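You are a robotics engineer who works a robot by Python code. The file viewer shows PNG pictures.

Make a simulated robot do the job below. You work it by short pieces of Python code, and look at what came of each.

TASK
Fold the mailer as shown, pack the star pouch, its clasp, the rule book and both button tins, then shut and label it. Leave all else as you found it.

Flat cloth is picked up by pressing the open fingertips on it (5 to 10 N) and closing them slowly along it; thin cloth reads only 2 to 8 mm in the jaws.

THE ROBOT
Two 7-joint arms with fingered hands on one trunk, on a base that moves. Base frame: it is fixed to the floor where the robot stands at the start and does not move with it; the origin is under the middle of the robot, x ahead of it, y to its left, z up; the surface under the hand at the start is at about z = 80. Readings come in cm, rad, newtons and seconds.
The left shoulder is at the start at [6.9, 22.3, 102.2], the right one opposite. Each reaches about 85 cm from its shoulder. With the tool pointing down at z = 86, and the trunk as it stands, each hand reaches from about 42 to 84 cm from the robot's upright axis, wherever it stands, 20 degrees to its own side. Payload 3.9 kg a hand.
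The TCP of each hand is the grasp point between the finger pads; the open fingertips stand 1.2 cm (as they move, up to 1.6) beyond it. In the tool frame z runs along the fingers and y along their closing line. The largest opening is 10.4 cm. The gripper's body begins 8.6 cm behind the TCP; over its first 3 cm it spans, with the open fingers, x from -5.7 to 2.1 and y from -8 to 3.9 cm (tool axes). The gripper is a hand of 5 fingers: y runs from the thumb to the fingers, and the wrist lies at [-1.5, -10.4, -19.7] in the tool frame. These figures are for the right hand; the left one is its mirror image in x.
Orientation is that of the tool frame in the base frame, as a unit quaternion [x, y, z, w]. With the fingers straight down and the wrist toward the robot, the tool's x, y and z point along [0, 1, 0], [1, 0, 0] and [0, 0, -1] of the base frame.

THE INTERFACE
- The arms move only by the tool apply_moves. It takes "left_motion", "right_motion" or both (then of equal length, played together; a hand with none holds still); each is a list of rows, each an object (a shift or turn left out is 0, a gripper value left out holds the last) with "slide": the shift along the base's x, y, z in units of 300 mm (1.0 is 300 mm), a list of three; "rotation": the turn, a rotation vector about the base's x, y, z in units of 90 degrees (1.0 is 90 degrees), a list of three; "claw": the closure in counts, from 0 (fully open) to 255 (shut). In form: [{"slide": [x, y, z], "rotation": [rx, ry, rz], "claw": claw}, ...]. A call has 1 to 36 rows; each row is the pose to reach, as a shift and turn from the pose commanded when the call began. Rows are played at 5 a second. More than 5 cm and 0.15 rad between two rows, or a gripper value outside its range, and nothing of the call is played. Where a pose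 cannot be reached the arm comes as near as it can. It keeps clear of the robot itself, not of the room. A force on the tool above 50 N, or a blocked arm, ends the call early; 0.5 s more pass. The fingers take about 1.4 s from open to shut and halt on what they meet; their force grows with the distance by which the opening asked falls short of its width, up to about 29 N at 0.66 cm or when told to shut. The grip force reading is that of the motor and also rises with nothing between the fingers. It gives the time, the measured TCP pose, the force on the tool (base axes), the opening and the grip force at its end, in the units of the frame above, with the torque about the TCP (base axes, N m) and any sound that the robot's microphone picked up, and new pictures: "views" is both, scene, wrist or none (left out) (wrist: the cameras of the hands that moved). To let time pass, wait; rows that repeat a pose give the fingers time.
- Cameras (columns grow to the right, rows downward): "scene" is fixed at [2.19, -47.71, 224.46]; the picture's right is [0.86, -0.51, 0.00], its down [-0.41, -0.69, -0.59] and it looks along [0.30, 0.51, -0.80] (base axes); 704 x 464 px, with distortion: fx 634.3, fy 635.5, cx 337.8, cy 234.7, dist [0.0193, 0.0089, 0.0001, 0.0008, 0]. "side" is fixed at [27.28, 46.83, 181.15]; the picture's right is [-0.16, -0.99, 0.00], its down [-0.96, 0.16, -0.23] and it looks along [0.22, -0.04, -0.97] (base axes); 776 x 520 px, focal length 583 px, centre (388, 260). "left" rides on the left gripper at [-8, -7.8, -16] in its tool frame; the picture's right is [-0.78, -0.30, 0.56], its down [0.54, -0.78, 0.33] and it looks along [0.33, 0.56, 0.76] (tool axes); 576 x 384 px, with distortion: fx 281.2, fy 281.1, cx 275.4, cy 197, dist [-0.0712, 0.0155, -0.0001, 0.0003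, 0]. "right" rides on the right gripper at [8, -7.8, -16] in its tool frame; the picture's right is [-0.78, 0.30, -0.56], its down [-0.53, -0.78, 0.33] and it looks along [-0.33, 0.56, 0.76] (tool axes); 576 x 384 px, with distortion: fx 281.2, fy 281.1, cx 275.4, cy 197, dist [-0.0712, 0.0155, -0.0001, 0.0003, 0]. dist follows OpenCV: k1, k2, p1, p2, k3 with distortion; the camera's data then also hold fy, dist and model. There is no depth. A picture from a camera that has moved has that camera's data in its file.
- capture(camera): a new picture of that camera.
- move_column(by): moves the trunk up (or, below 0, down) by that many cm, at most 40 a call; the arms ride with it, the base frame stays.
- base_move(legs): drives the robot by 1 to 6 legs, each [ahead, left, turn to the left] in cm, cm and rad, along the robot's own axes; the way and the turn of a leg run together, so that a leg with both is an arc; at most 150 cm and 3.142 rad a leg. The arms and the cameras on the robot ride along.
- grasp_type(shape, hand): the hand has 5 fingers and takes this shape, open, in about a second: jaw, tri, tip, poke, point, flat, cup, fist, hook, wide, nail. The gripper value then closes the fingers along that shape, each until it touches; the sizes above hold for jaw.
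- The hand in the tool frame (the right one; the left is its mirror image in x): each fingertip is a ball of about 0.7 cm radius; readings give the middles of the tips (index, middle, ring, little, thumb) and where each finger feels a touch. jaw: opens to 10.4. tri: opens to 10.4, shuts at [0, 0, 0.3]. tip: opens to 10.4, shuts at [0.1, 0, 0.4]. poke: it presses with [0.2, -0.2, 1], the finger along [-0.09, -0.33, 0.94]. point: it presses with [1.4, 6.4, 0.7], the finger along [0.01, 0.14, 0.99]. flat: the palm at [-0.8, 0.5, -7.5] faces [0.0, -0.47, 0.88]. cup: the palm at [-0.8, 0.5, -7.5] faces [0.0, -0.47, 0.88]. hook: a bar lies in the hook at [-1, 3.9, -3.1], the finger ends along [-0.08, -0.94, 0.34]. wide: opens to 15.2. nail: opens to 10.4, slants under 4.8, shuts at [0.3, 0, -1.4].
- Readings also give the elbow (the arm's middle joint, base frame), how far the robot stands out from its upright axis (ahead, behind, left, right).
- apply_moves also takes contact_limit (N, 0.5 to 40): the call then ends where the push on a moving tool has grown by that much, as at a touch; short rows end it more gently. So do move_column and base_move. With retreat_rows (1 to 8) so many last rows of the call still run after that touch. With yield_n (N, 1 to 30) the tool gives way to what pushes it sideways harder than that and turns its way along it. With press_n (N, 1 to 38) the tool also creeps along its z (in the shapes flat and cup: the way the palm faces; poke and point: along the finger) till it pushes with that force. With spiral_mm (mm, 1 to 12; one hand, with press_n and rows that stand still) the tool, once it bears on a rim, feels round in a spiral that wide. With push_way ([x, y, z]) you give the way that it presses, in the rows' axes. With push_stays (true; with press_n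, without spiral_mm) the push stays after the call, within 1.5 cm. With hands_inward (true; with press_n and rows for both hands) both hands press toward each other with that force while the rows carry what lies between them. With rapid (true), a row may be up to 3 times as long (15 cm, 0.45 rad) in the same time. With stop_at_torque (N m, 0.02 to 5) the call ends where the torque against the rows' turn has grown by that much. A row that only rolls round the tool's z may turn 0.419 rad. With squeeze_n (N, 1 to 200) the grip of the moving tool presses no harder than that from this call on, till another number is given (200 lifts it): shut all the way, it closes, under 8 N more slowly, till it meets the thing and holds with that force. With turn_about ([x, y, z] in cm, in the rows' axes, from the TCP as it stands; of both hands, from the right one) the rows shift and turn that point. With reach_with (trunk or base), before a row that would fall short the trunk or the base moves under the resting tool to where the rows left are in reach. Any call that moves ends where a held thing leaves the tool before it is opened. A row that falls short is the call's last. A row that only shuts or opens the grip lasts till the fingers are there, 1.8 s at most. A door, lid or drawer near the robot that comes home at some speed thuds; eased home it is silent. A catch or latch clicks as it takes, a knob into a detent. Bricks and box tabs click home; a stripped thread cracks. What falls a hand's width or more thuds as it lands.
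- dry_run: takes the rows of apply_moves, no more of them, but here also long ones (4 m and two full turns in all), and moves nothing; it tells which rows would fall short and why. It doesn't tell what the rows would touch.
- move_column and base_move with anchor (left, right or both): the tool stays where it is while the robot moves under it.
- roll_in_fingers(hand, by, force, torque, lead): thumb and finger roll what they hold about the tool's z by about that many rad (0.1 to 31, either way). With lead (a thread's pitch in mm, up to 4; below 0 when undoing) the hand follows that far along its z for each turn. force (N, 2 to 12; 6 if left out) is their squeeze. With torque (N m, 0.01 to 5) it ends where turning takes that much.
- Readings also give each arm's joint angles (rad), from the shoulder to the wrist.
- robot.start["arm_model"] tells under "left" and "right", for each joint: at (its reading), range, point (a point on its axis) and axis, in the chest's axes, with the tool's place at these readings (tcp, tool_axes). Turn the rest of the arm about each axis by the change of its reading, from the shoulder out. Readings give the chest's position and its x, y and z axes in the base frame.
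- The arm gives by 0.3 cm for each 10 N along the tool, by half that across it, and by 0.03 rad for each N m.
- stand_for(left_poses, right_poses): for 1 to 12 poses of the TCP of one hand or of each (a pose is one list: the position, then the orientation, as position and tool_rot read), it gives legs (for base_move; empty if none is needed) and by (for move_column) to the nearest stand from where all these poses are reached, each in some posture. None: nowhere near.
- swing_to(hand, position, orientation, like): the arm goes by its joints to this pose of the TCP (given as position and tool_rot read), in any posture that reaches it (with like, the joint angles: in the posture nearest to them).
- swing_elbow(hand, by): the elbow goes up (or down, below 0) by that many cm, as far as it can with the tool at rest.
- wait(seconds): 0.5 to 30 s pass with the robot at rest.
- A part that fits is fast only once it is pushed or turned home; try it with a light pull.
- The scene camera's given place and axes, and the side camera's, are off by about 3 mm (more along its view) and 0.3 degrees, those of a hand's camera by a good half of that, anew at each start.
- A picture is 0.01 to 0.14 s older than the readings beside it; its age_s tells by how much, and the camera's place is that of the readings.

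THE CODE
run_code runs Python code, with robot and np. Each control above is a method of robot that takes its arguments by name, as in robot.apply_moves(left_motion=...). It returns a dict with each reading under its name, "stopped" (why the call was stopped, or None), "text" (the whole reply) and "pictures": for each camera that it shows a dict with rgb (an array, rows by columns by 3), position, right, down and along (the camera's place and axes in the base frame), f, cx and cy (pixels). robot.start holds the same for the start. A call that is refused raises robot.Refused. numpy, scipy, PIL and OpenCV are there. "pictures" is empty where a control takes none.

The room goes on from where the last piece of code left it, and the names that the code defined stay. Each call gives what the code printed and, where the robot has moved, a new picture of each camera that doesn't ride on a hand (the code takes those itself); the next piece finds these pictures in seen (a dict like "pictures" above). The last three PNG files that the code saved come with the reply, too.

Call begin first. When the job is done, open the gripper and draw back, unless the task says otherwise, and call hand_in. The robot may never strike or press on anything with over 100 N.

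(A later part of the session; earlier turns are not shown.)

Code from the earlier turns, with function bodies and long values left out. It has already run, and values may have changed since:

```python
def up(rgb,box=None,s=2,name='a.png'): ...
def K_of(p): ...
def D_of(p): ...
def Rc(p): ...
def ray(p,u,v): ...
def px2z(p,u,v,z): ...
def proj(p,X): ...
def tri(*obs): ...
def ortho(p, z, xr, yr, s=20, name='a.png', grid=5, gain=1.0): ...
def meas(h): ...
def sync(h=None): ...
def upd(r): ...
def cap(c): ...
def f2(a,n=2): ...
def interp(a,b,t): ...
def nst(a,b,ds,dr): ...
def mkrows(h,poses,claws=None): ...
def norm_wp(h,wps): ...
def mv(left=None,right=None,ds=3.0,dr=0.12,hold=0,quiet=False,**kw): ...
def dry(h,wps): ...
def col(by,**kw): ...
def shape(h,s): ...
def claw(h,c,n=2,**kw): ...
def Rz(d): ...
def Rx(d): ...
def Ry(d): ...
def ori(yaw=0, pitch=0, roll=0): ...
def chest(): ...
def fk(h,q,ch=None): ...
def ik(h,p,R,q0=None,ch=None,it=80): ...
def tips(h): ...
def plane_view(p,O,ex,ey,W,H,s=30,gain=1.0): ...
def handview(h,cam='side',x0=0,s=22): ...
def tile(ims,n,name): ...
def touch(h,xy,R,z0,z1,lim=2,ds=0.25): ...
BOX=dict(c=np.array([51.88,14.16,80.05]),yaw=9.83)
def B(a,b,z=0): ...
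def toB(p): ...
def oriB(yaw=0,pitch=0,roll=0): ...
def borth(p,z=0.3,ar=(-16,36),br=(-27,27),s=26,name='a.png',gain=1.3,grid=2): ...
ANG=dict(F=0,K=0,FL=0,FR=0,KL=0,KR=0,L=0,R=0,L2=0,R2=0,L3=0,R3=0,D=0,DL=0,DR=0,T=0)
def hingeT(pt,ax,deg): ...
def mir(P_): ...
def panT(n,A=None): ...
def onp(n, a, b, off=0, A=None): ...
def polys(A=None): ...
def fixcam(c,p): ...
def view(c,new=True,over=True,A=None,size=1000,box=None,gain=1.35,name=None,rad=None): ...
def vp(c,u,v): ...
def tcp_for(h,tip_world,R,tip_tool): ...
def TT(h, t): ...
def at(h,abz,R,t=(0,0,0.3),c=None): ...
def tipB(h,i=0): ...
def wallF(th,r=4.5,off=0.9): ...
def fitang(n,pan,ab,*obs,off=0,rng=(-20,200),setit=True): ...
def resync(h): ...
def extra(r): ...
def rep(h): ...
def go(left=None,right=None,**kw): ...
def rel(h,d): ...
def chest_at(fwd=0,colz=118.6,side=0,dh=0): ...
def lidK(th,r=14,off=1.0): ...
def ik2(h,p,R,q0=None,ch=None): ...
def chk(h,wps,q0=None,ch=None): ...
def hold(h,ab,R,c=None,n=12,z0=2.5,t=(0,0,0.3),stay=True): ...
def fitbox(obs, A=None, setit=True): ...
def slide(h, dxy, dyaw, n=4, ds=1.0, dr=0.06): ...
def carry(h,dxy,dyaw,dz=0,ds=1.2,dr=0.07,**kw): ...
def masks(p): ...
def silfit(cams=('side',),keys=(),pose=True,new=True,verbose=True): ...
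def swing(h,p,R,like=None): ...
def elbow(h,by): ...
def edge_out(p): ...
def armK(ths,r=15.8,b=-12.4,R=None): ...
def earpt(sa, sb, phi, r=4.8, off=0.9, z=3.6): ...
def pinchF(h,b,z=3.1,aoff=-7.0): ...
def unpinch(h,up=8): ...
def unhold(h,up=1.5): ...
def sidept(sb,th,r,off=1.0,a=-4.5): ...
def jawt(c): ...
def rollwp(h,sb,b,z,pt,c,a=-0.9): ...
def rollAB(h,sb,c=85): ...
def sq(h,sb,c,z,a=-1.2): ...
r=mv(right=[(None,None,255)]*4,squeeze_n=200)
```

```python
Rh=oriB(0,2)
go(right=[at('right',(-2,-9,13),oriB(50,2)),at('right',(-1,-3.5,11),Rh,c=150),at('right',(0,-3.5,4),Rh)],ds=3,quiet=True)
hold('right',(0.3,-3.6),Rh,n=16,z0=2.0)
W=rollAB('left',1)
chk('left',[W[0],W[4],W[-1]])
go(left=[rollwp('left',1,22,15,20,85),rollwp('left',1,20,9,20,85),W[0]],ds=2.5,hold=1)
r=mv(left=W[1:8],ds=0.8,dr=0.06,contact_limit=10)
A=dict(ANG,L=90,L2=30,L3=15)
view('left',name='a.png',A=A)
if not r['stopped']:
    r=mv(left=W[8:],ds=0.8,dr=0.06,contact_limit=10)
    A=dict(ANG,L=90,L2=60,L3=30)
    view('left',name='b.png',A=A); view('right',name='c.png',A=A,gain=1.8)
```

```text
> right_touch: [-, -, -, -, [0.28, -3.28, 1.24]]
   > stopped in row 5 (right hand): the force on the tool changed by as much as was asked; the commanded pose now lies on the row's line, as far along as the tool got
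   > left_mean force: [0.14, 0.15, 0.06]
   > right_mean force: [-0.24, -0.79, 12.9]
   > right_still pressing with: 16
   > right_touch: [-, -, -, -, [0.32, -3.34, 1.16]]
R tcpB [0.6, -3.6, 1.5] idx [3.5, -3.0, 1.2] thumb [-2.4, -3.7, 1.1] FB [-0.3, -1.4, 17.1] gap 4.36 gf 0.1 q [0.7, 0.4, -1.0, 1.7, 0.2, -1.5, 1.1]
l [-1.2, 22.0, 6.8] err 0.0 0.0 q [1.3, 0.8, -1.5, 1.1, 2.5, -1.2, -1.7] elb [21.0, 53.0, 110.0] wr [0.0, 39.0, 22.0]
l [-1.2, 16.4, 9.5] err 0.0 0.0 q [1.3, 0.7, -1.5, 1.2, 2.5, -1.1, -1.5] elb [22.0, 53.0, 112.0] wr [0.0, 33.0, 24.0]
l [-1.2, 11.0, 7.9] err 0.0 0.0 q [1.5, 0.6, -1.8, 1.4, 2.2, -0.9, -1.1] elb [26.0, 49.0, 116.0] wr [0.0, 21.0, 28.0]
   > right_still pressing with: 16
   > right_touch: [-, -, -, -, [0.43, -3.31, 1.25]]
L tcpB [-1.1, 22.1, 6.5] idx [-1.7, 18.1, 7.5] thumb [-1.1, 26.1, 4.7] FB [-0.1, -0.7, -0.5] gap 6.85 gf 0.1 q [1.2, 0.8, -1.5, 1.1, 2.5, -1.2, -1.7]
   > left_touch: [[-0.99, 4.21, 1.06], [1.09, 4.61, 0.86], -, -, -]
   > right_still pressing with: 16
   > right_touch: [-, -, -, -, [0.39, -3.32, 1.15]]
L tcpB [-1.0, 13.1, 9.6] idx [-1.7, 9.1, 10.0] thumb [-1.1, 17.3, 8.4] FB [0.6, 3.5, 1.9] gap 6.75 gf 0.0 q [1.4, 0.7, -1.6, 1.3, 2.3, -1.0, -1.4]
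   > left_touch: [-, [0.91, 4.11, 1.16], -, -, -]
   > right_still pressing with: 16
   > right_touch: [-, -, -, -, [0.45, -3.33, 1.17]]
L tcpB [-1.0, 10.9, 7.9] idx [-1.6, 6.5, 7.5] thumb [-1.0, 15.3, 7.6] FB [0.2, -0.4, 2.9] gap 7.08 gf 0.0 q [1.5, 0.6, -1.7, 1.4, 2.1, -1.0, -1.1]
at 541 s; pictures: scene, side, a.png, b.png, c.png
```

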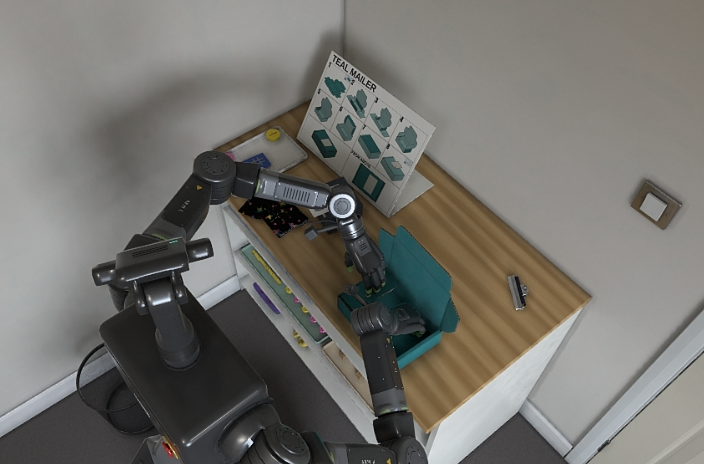

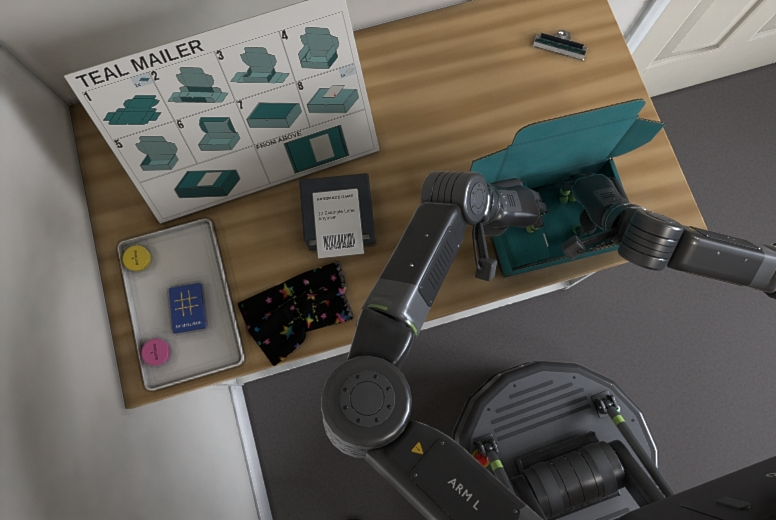

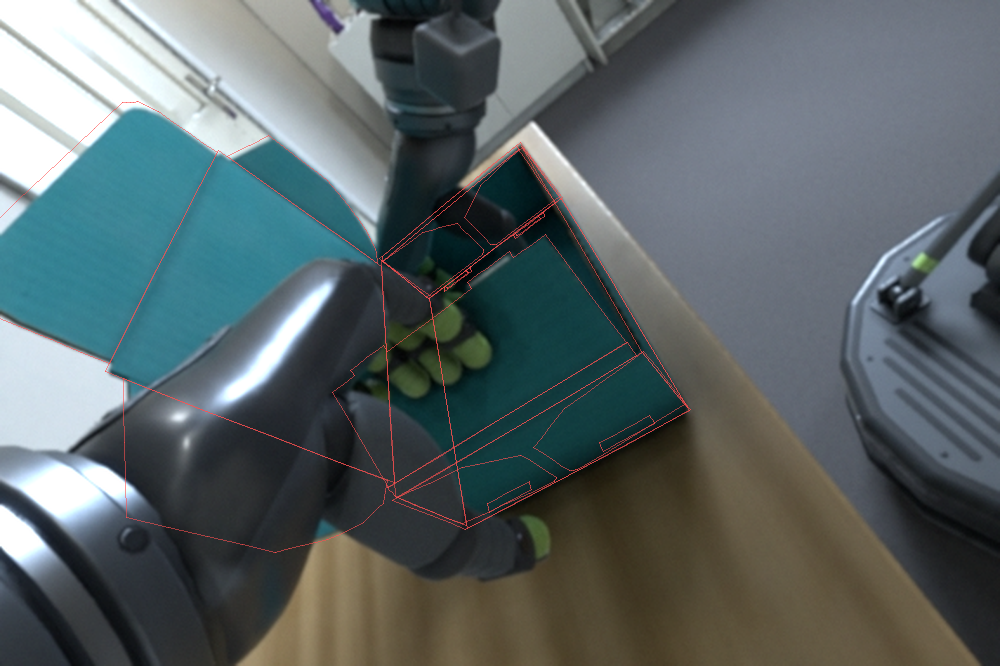

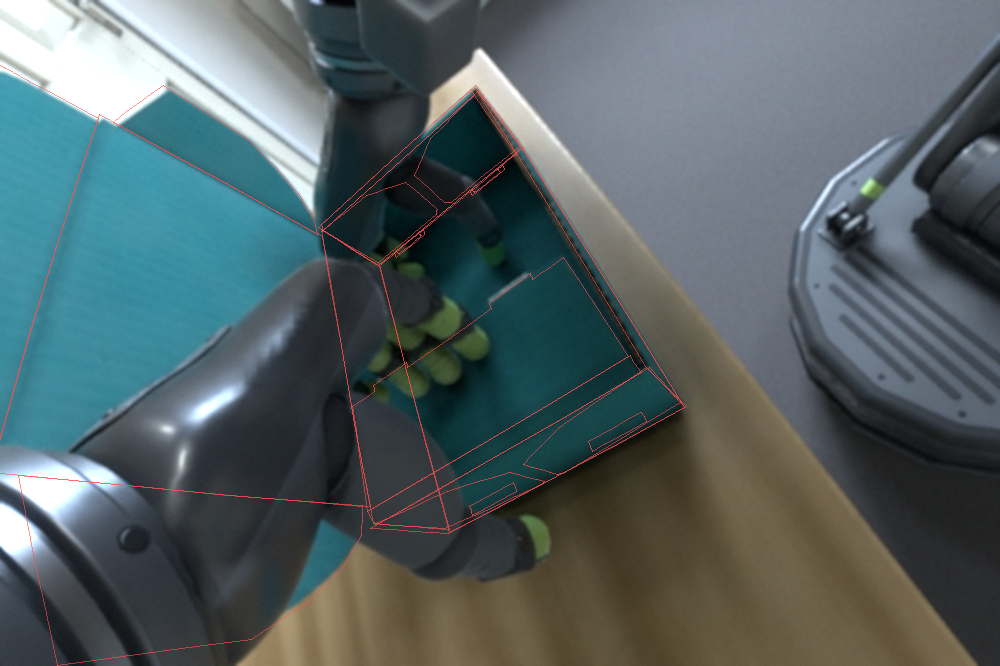

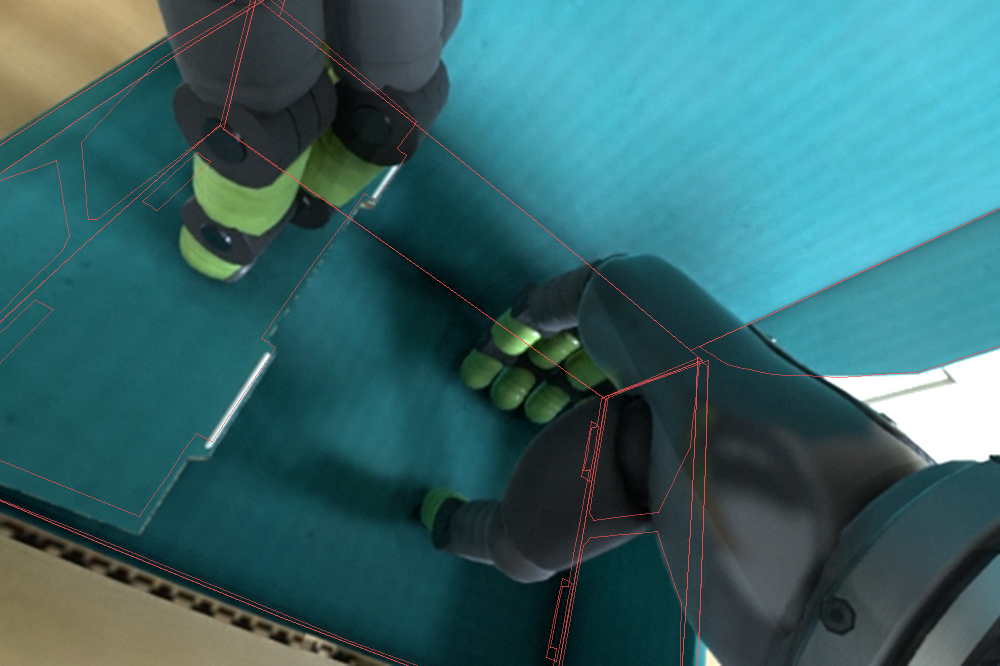

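```python
seq=[(6.7,6.9,85),(6.7,6.2,95),(6.8,5.7,110),(6.9,5.3,125),(6.95,5.0,140),(7.0,4.7,152),(7.05,4.3,160),(7.1,3.8,162),(7.1,3.3,162)]
r=mv(left=[rollwp('left',1,b,z,0,c) for b,z,c in seq],ds=1.0,hold=1,squeeze_n=20)
view('right',name='a.png',A=dict(ANG,L=90,L2=85,L3=55),gain=1.8)
if not r['stopped']:
    for c,z in [(180,2.9),(195,2.7),(208,2.7),(220,2.7),(232,2.7)]:
        r=mv(left=[sq('left',1,c,z)],ds=0.4,hold=1,squeeze_n=25)
    r=mv(left=[(None,None,255)]*4,squeeze_n=200)
    view('right',name='b.png',A=dict(ANG,L=90,L2=90,L3=90),gain=2.0)
```

```text
> left_touch: [[-0.57, 1.84, 0.66], [1.32, 2.13, 1.0], -, -, [-0.06, -1.69, 0.17]]
   > right_still pressing with: 16
   > right_touch: [-, -, -, -, [0.43, -3.3, 1.03]]
L tcpB [-1.2, 9.6, 3.6] idx [-1.8, 7.3, 3.2] thumb [-1.3, 12.0, 3.3] FB [0.5, 0.5, 3.3] gap 3.54 gf 2.3 q [1.4, 0.5, -1.8, 1.3, 2.1, -0.9, -1.2]
   > left_touch: [[-0.6, 1.38, 0.61], -, -, -, [-0.12, -1.32, 0.15]]
   > right_still pressing with: 16
   > right_touch: [-, -, -, -, [0.48, -3.34, 1.21]]
L tcpB [-1.0, 10.0, 3.3] idx [-1.7, 8.1, 2.9] thumb [-1.1, 12.0, 3.1] FB [-0.6, 1.0, 3.1] gap 2.77 gf 2.9 q [1.4, 0.5, -1.8, 1.3, 2.1, -0.9, -1.2]
   > left_touch: [[-0.58, 1.33, 0.44], [1.11, 1.31, 0.48], [2.68, 1.29, 0.22], -, [-0.01, -1.11, 0.3]]
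   > right_still pressing with: 16
   > right_touch: [-, -, -, -, [0.45, -3.29, 1.19]]
L tcpB [-1.0, 10.3, 2.9] idx [-1.6, 8.5, 2.7] thumb [-1.0, 11.9, 2.7] FB [0.6, 1.4, 2.9] gap 2.52 gf 10.1 q [1.4, 0.5, -1.8, 1.3, 2.1, -0.9, -1.2]
   > left_touch: [[-0.61, 1.25, 0.49], [1.17, 1.28, 0.48], [2.76, 1.11, 0.23], -, [-0.11, -0.97, 0.17]]
   > right_still pressing with: 16
   > right_touch: [-, -, -, -, [0.44, -3.3, 1.2]]
L tcpB [-1.0, 10.3, 3.1] idx [-1.6, 8.7, 2.6] thumb [-1.1, 11.7, 2.9] FB [0.2, 0.7, 2.6] gap 2.01 gf 12.0 q [1.4, 0.5, -1.8, 1.3, 2.1, -0.9, -1.2]
   > left_touch: [[-0.48, 1.31, 0.48], [1.18, 1.3, 0.55], [2.83, 1.04, 0.23], -, [0.0, -0.9, 0.22]]
   > right_still pressing with: 16
   > right_touch: [-, -, -, -, [0.38, -3.33, 1.15]]
L tcpB [-1.1, 10.3, 3.1] idx [-1.7, 8.7, 2.7] thumb [-1.0, 11.7, 2.9] FB [-1.6, -1.5, 2.5] gap 1.89 gf 21.2 q [1.4, 0.5, -1.8, 1.3, 2.1, -0.9, -1.2]
   > left_touch: [[-0.56, 1.37, 0.5], [1.15, 1.25, 0.66], [2.83, 1.19, 0.26], -, [0.02, -0.9, 0.22]]
   > right_still pressing with: 16
   > right_touch: [-, -, -, -, [0.46, -3.2, 1.15]]
L tcpB [-1.1, 10.4, 3.1] idx [-1.7, 8.7, 2.8] thumb [-1.2, 11.8, 2.9] FB [1.0, -5.0, 2.3] gap 1.83 gf 24.8 q [1.4, 0.5, -1.8, 1.3, 2.1, -0.9, -1.2]
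   > left_mean force: [1.29, -3.36, 2.16]
   > left_touch: [[-0.73, 1.0, 0.41], [1.12, 0.96, 0.33], [2.71, 0.97, 0.0], -, [-0.11, -0.61, 0.09]]
   > right_mean force: [-2.44, -1.39, 15.39]
   > right_still pressing with: 16
   > right_touch: [-, -, -, -, [0.35, -3.26, 1.09]]
L tcpB [-1.0, 10.7, 3.0] idx [-1.7, 9.2, 2.7] thumb [-1.2, 11.8, 2.9] FB [1.8, -1.4, 2.3] gap 1.63 gf 29.2 q [1.4, 0.5, -1.8, 1.3, 2.1, -0.9, -1.2]
at 549 s; pictures: scene, side, a.png, b.png
```

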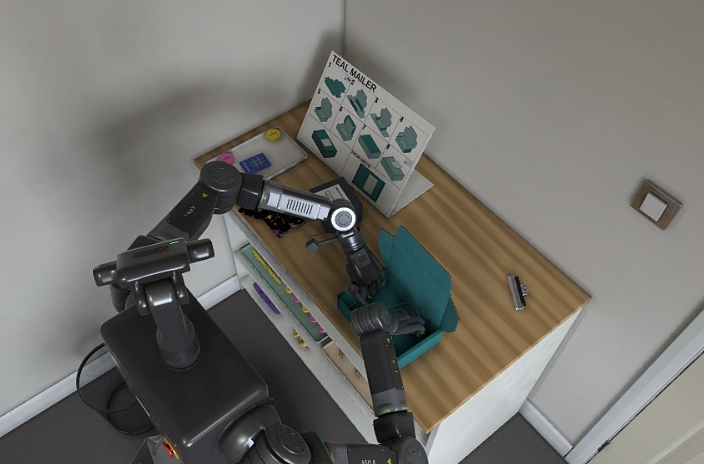

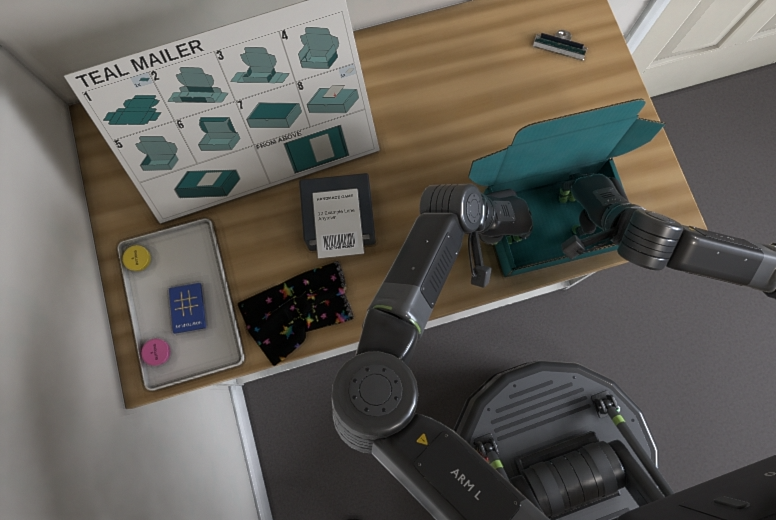

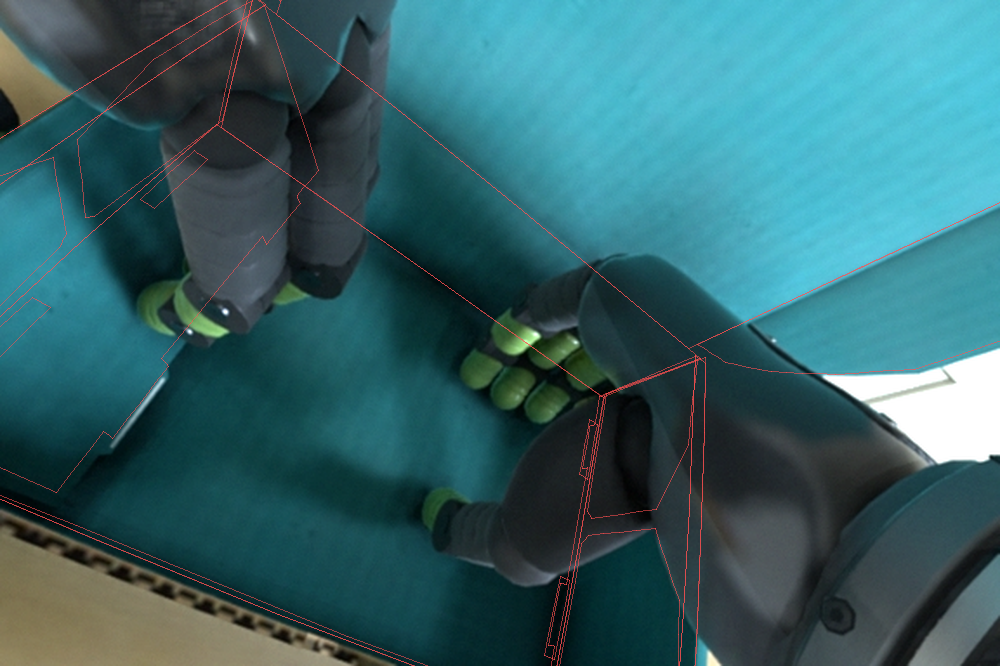

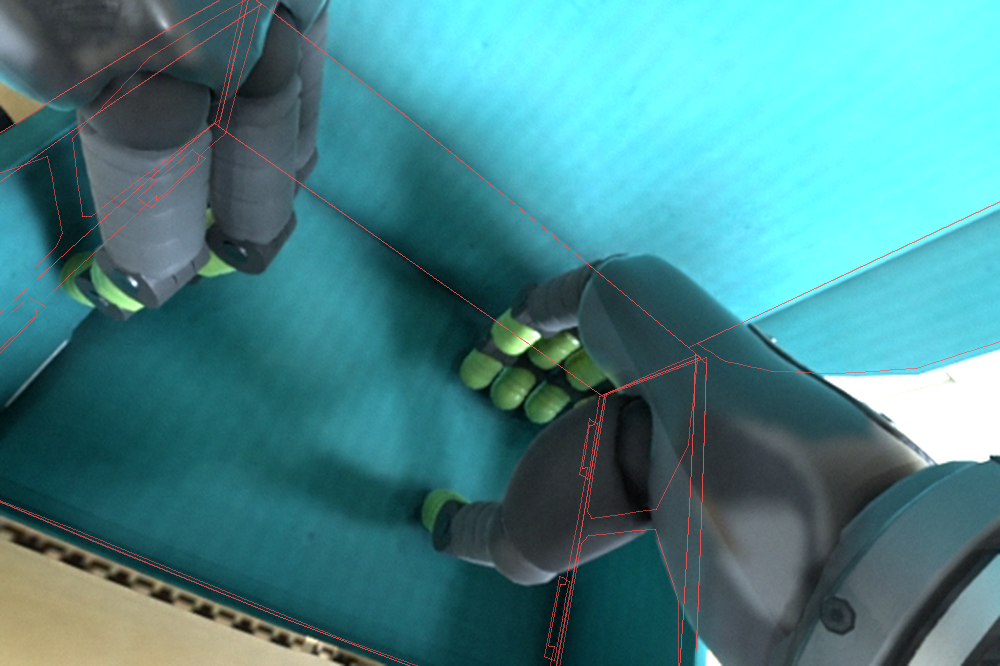

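```python
r=mv(left=[rel('left',(0,0.15,0.35))],hold=5)
view('right',name='b.png',A=dict(ANG,L=90,L2=90,L3=90),gain=2.0)
view('left',name='a.png',A=dict(ANG,L=90,L2=90,L3=90),gain=1.8)
```

```text
> left_mean force: [0.16, -1.66, -0.26]
   > left_touch: [[-0.87, 0.56, 0.28], [1.09, 0.61, 0.11], [2.72, 0.48, -0.06], [4.23, 0.46, -1.17], [-0.34, -0.35, 0.12]]
   > right_mean force: [-2.34, -1.25, 15.65]
   > right_still pressing with: 16
   > right_touch: [-, -, -, -, [0.51, -3.31, 1.12]]
L tcpB [-1.1, 11.0, 3.1] idx [-1.9, 10.0, 2.8] thumb [-1.4, 11.8, 3.1] FB [1.1, -1.8, -0.1] gap 0.95 gf 28.8 q [1.4, 0.6, -1.8, 1.3, 2.1, -0.9, -1.2]
at 552 s; pictures: scene, side, b.png, a.png
```

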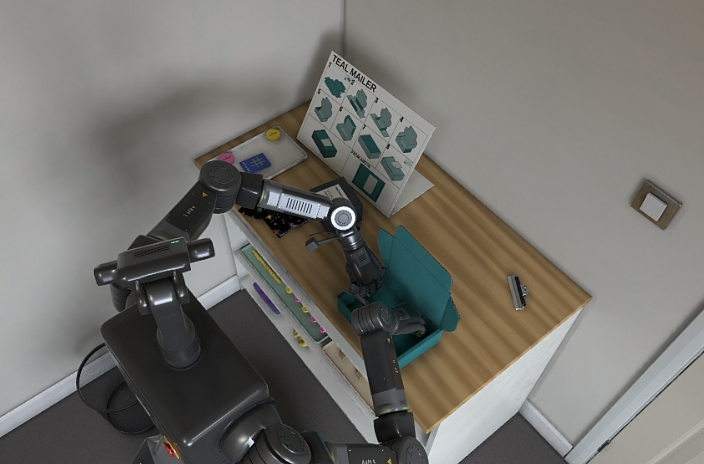

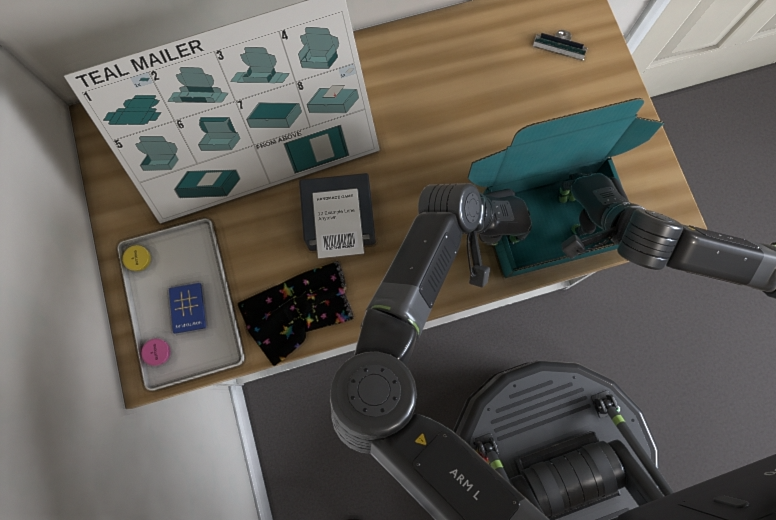

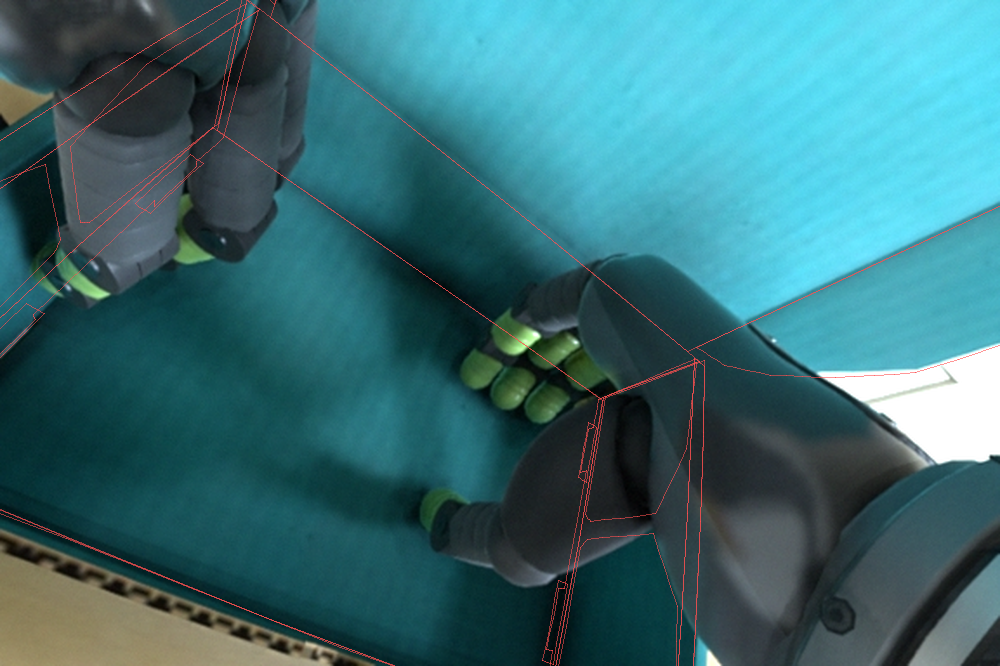

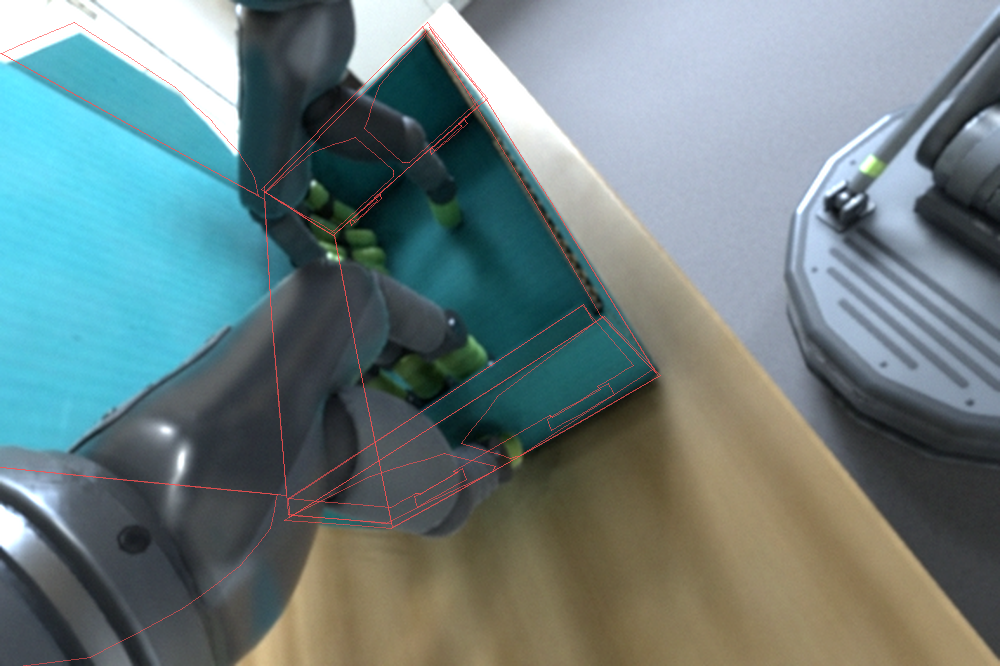

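```python
r=mv(left=[rel('left',(0,0.25,0.12))],hold=5)
view('right',name='b.png',A=dict(ANG,L=90,L2=90,L3=90),gain=2.0)
```

```text
> left_mean force: [0.66, -2.91, 0.0]
   > left_touch: [[-1.12, 0.66, 0.44], [1.08, 0.55, 0.24], [2.89, 0.47, -0.06], [4.26, 0.45, -1.23], [-0.26, -0.37, 0.18]]
   > right_mean force: [-2.4, 1.18, 16.04]
   > right_still pressing with: 16
   > right_touch: [-, -, -, -, [0.49, -3.3, 1.24]]
L tcpB [-0.9, 11.2, 3.2] idx [-2.1, 10.2, 2.7] thumb [-1.2, 12.1, 3.0] FB [1.2, -3.8, -0.9] gap 0.59 gf 29.2 q [1.4, 0.6, -1.8, 1.3, 2.1, -0.9, -1.2]
at 553 s; pictures: scene, side, b.png
```

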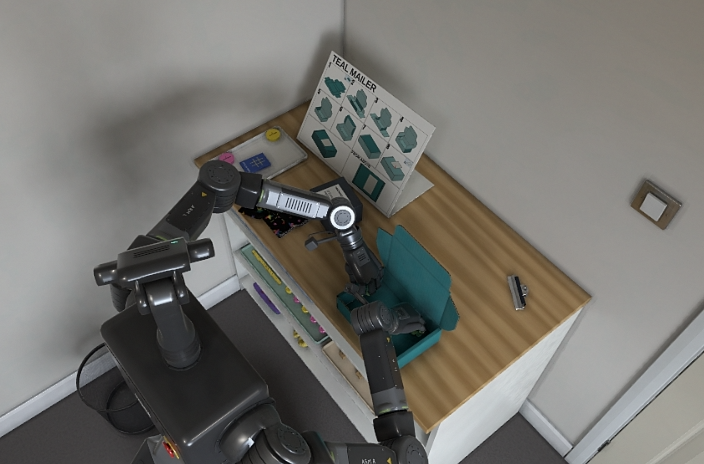

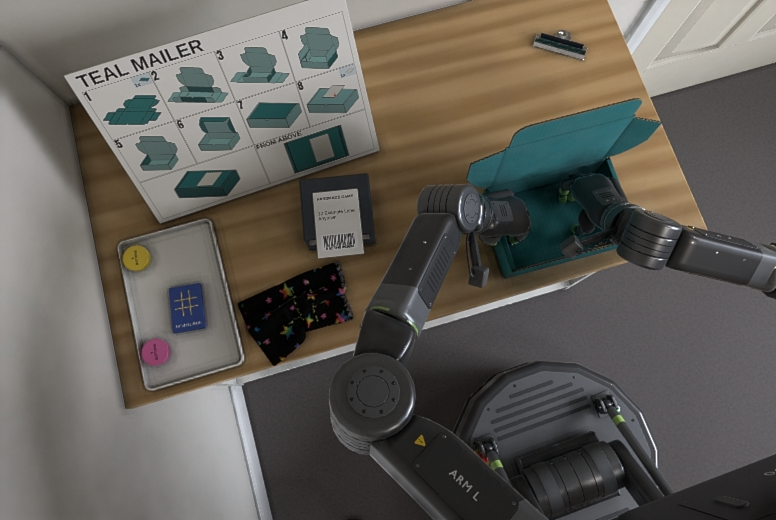

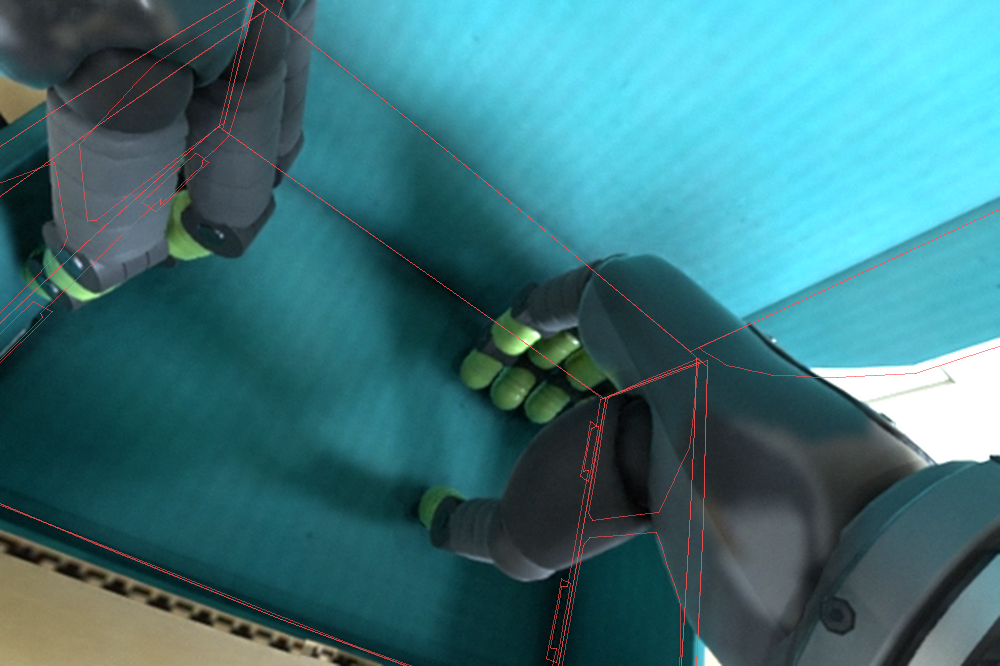

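```python
r=mv(left=[rel('left',(0,-0.1,-0.25))],hold=3)
r=mv(left=[rel('left',(0,0,-0.25))],hold=3)
view('right',name='b.png',A=dict(ANG,L=90,L2=90,L3=90),gain=2.0)
view('side',name='a.png',A=dict(ANG,L=90,L2=90,L3=90),gain=2.0)
```

```text
> left_mean force: [-1.88, -2.35, -0.06]
   > left_touch: [[-0.64, 0.55, 0.25], [1.03, 0.48, 0.36], [2.76, 0.5, -0.19], [4.21, 0.48, -1.16], [-0.09, -0.39, 0.16]]
   > right_mean force: [-1.37, 2.78, 15.36]
   > right_still pressing with: 16
   > right_touch: [-, -, -, -, [0.41, -3.15, 1.2]]
L tcpB [-1.1, 11.1, 3.1] idx [-1.7, 10.1, 2.8] thumb [-1.2, 11.9, 2.9] FB [-2.7, -1.2, -0.9] gap 0.68 gf 29.3 q [1.4, 0.6, -1.8, 1.3, 2.1, -0.9, -1.2]
   > left_mean force: [-3.07, -0.87, 1.21]
   > left_touch: [[-0.6, 0.54, 0.34], [0.98, 0.5, 0.32], [2.75, 0.53, -0.13], [4.22, 0.52, -1.17], [-0.1, -0.36, 0.15]]
   > right_mean force: [-0.6, 3.15, 15.33]
   > right_still pressing with: 16
   > right_touch: [-, -, -, -, [0.39, -3.21, 1.23]]
L tcpB [-1.1, 11.1, 3.0] idx [-1.7, 10.1, 2.8] thumb [-1.2, 11.9, 2.9] FB [-3.8, -0.2, 0.9] gap 0.69 gf 28.7 q [1.4, 0.6, -1.8, 1.3, 2.1, -0.9, -1.2]
at 555 s; pictures: scene, side, b.png, a.png
```

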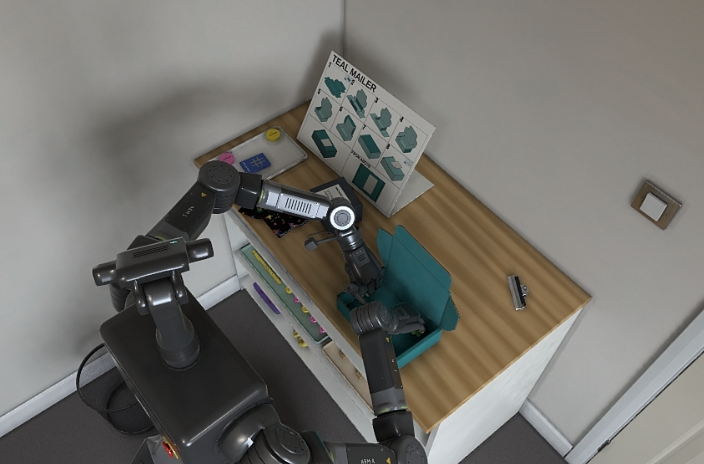

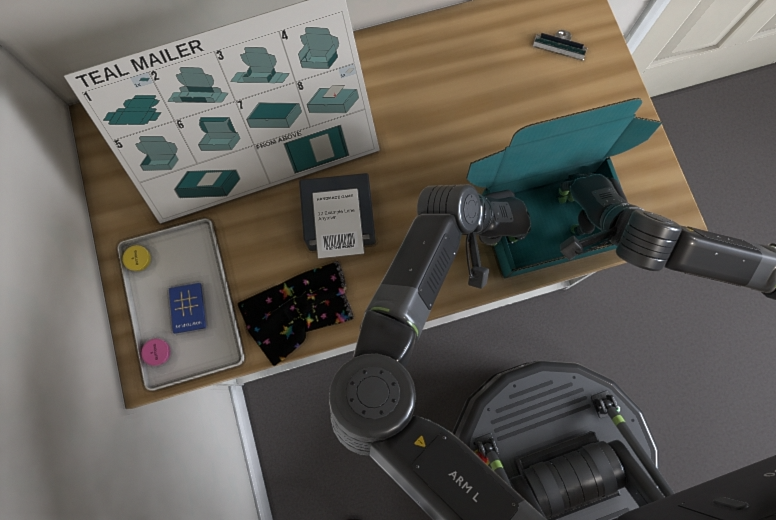

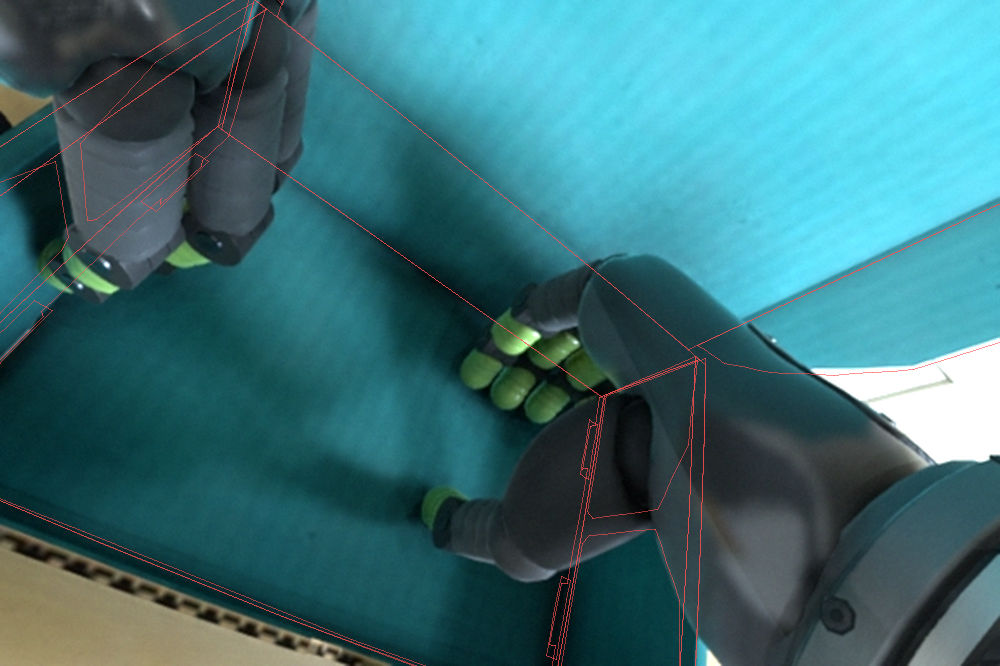

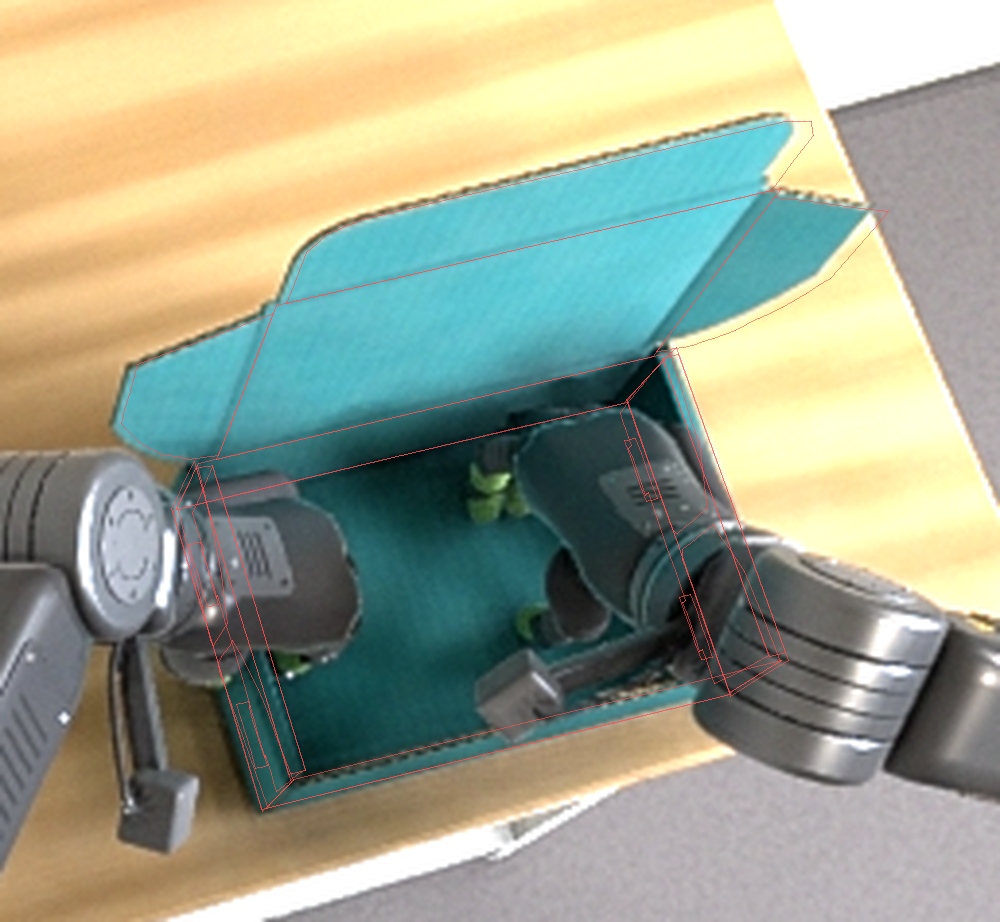

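```python
import inspect
print(BOX, ANG)
rep('left'); rep('right')
import os
print(os.getcwd(), os.listdir('.'))
```

```text
{'c': array([52.48793217, 12.63899496, 80.05      ]), 'yaw': np.float64(4.699433562314477)} {'F': 90, 'K': 90, 'FL': 87, 'FR': 90, 'KL': 87, 'KR': 90, 'L': 63.4, 'R': 90, 'L2': 2, 'R2': 90, 'L3': 2, 'R3': 90, 'D': -3.6, 'DL': 0, 'DR': 10.6, 'T': 0}
L tcpB [-1.1, 11.1, 3.0] idx [-1.7, 10.1, 2.8] thumb [-1.2, 11.9, 2.9] FB [-3.8, -0.2, 0.9] gap 0.69 gf 28.7 q [1.4, 0.6, -1.8, 1.3, 2.1, -0.9, -1.2]
R tcpB [0.7, -3.3, 1.5] idx [3.6, -2.7, 1.2] thumb [-2.1, -3.3, 1.2] FB [-0.3, 3.2, 15.5] gap 4.36 gf 0.0 q [0.7, 0.3, -1.0, 1.7, 0.2, -1.5, 1.1]
/workdir/runs/start0 ['now.json', '.link', 'lib3.py', '.new', 'a.png', 'lib4.py', '.mark', 'c.png', '.shown', 'lib.py', 'lib2.py', 'printed.txt', 'lib5.py', 'pics', 'b.png']
at 555 s; pictures: none, as the robot has not moved
```

```python
p=cap('side'); up(p['rgb'],(420,150,720,420),4,'a.png')
p=cap('right'); up(p['rgb'],None,2,'b.png')
p=cap('left'); up(p['rgb'],None,2,'c.png')
```

```text
at 555 s; pictures: a.png, b.png, c.png
```

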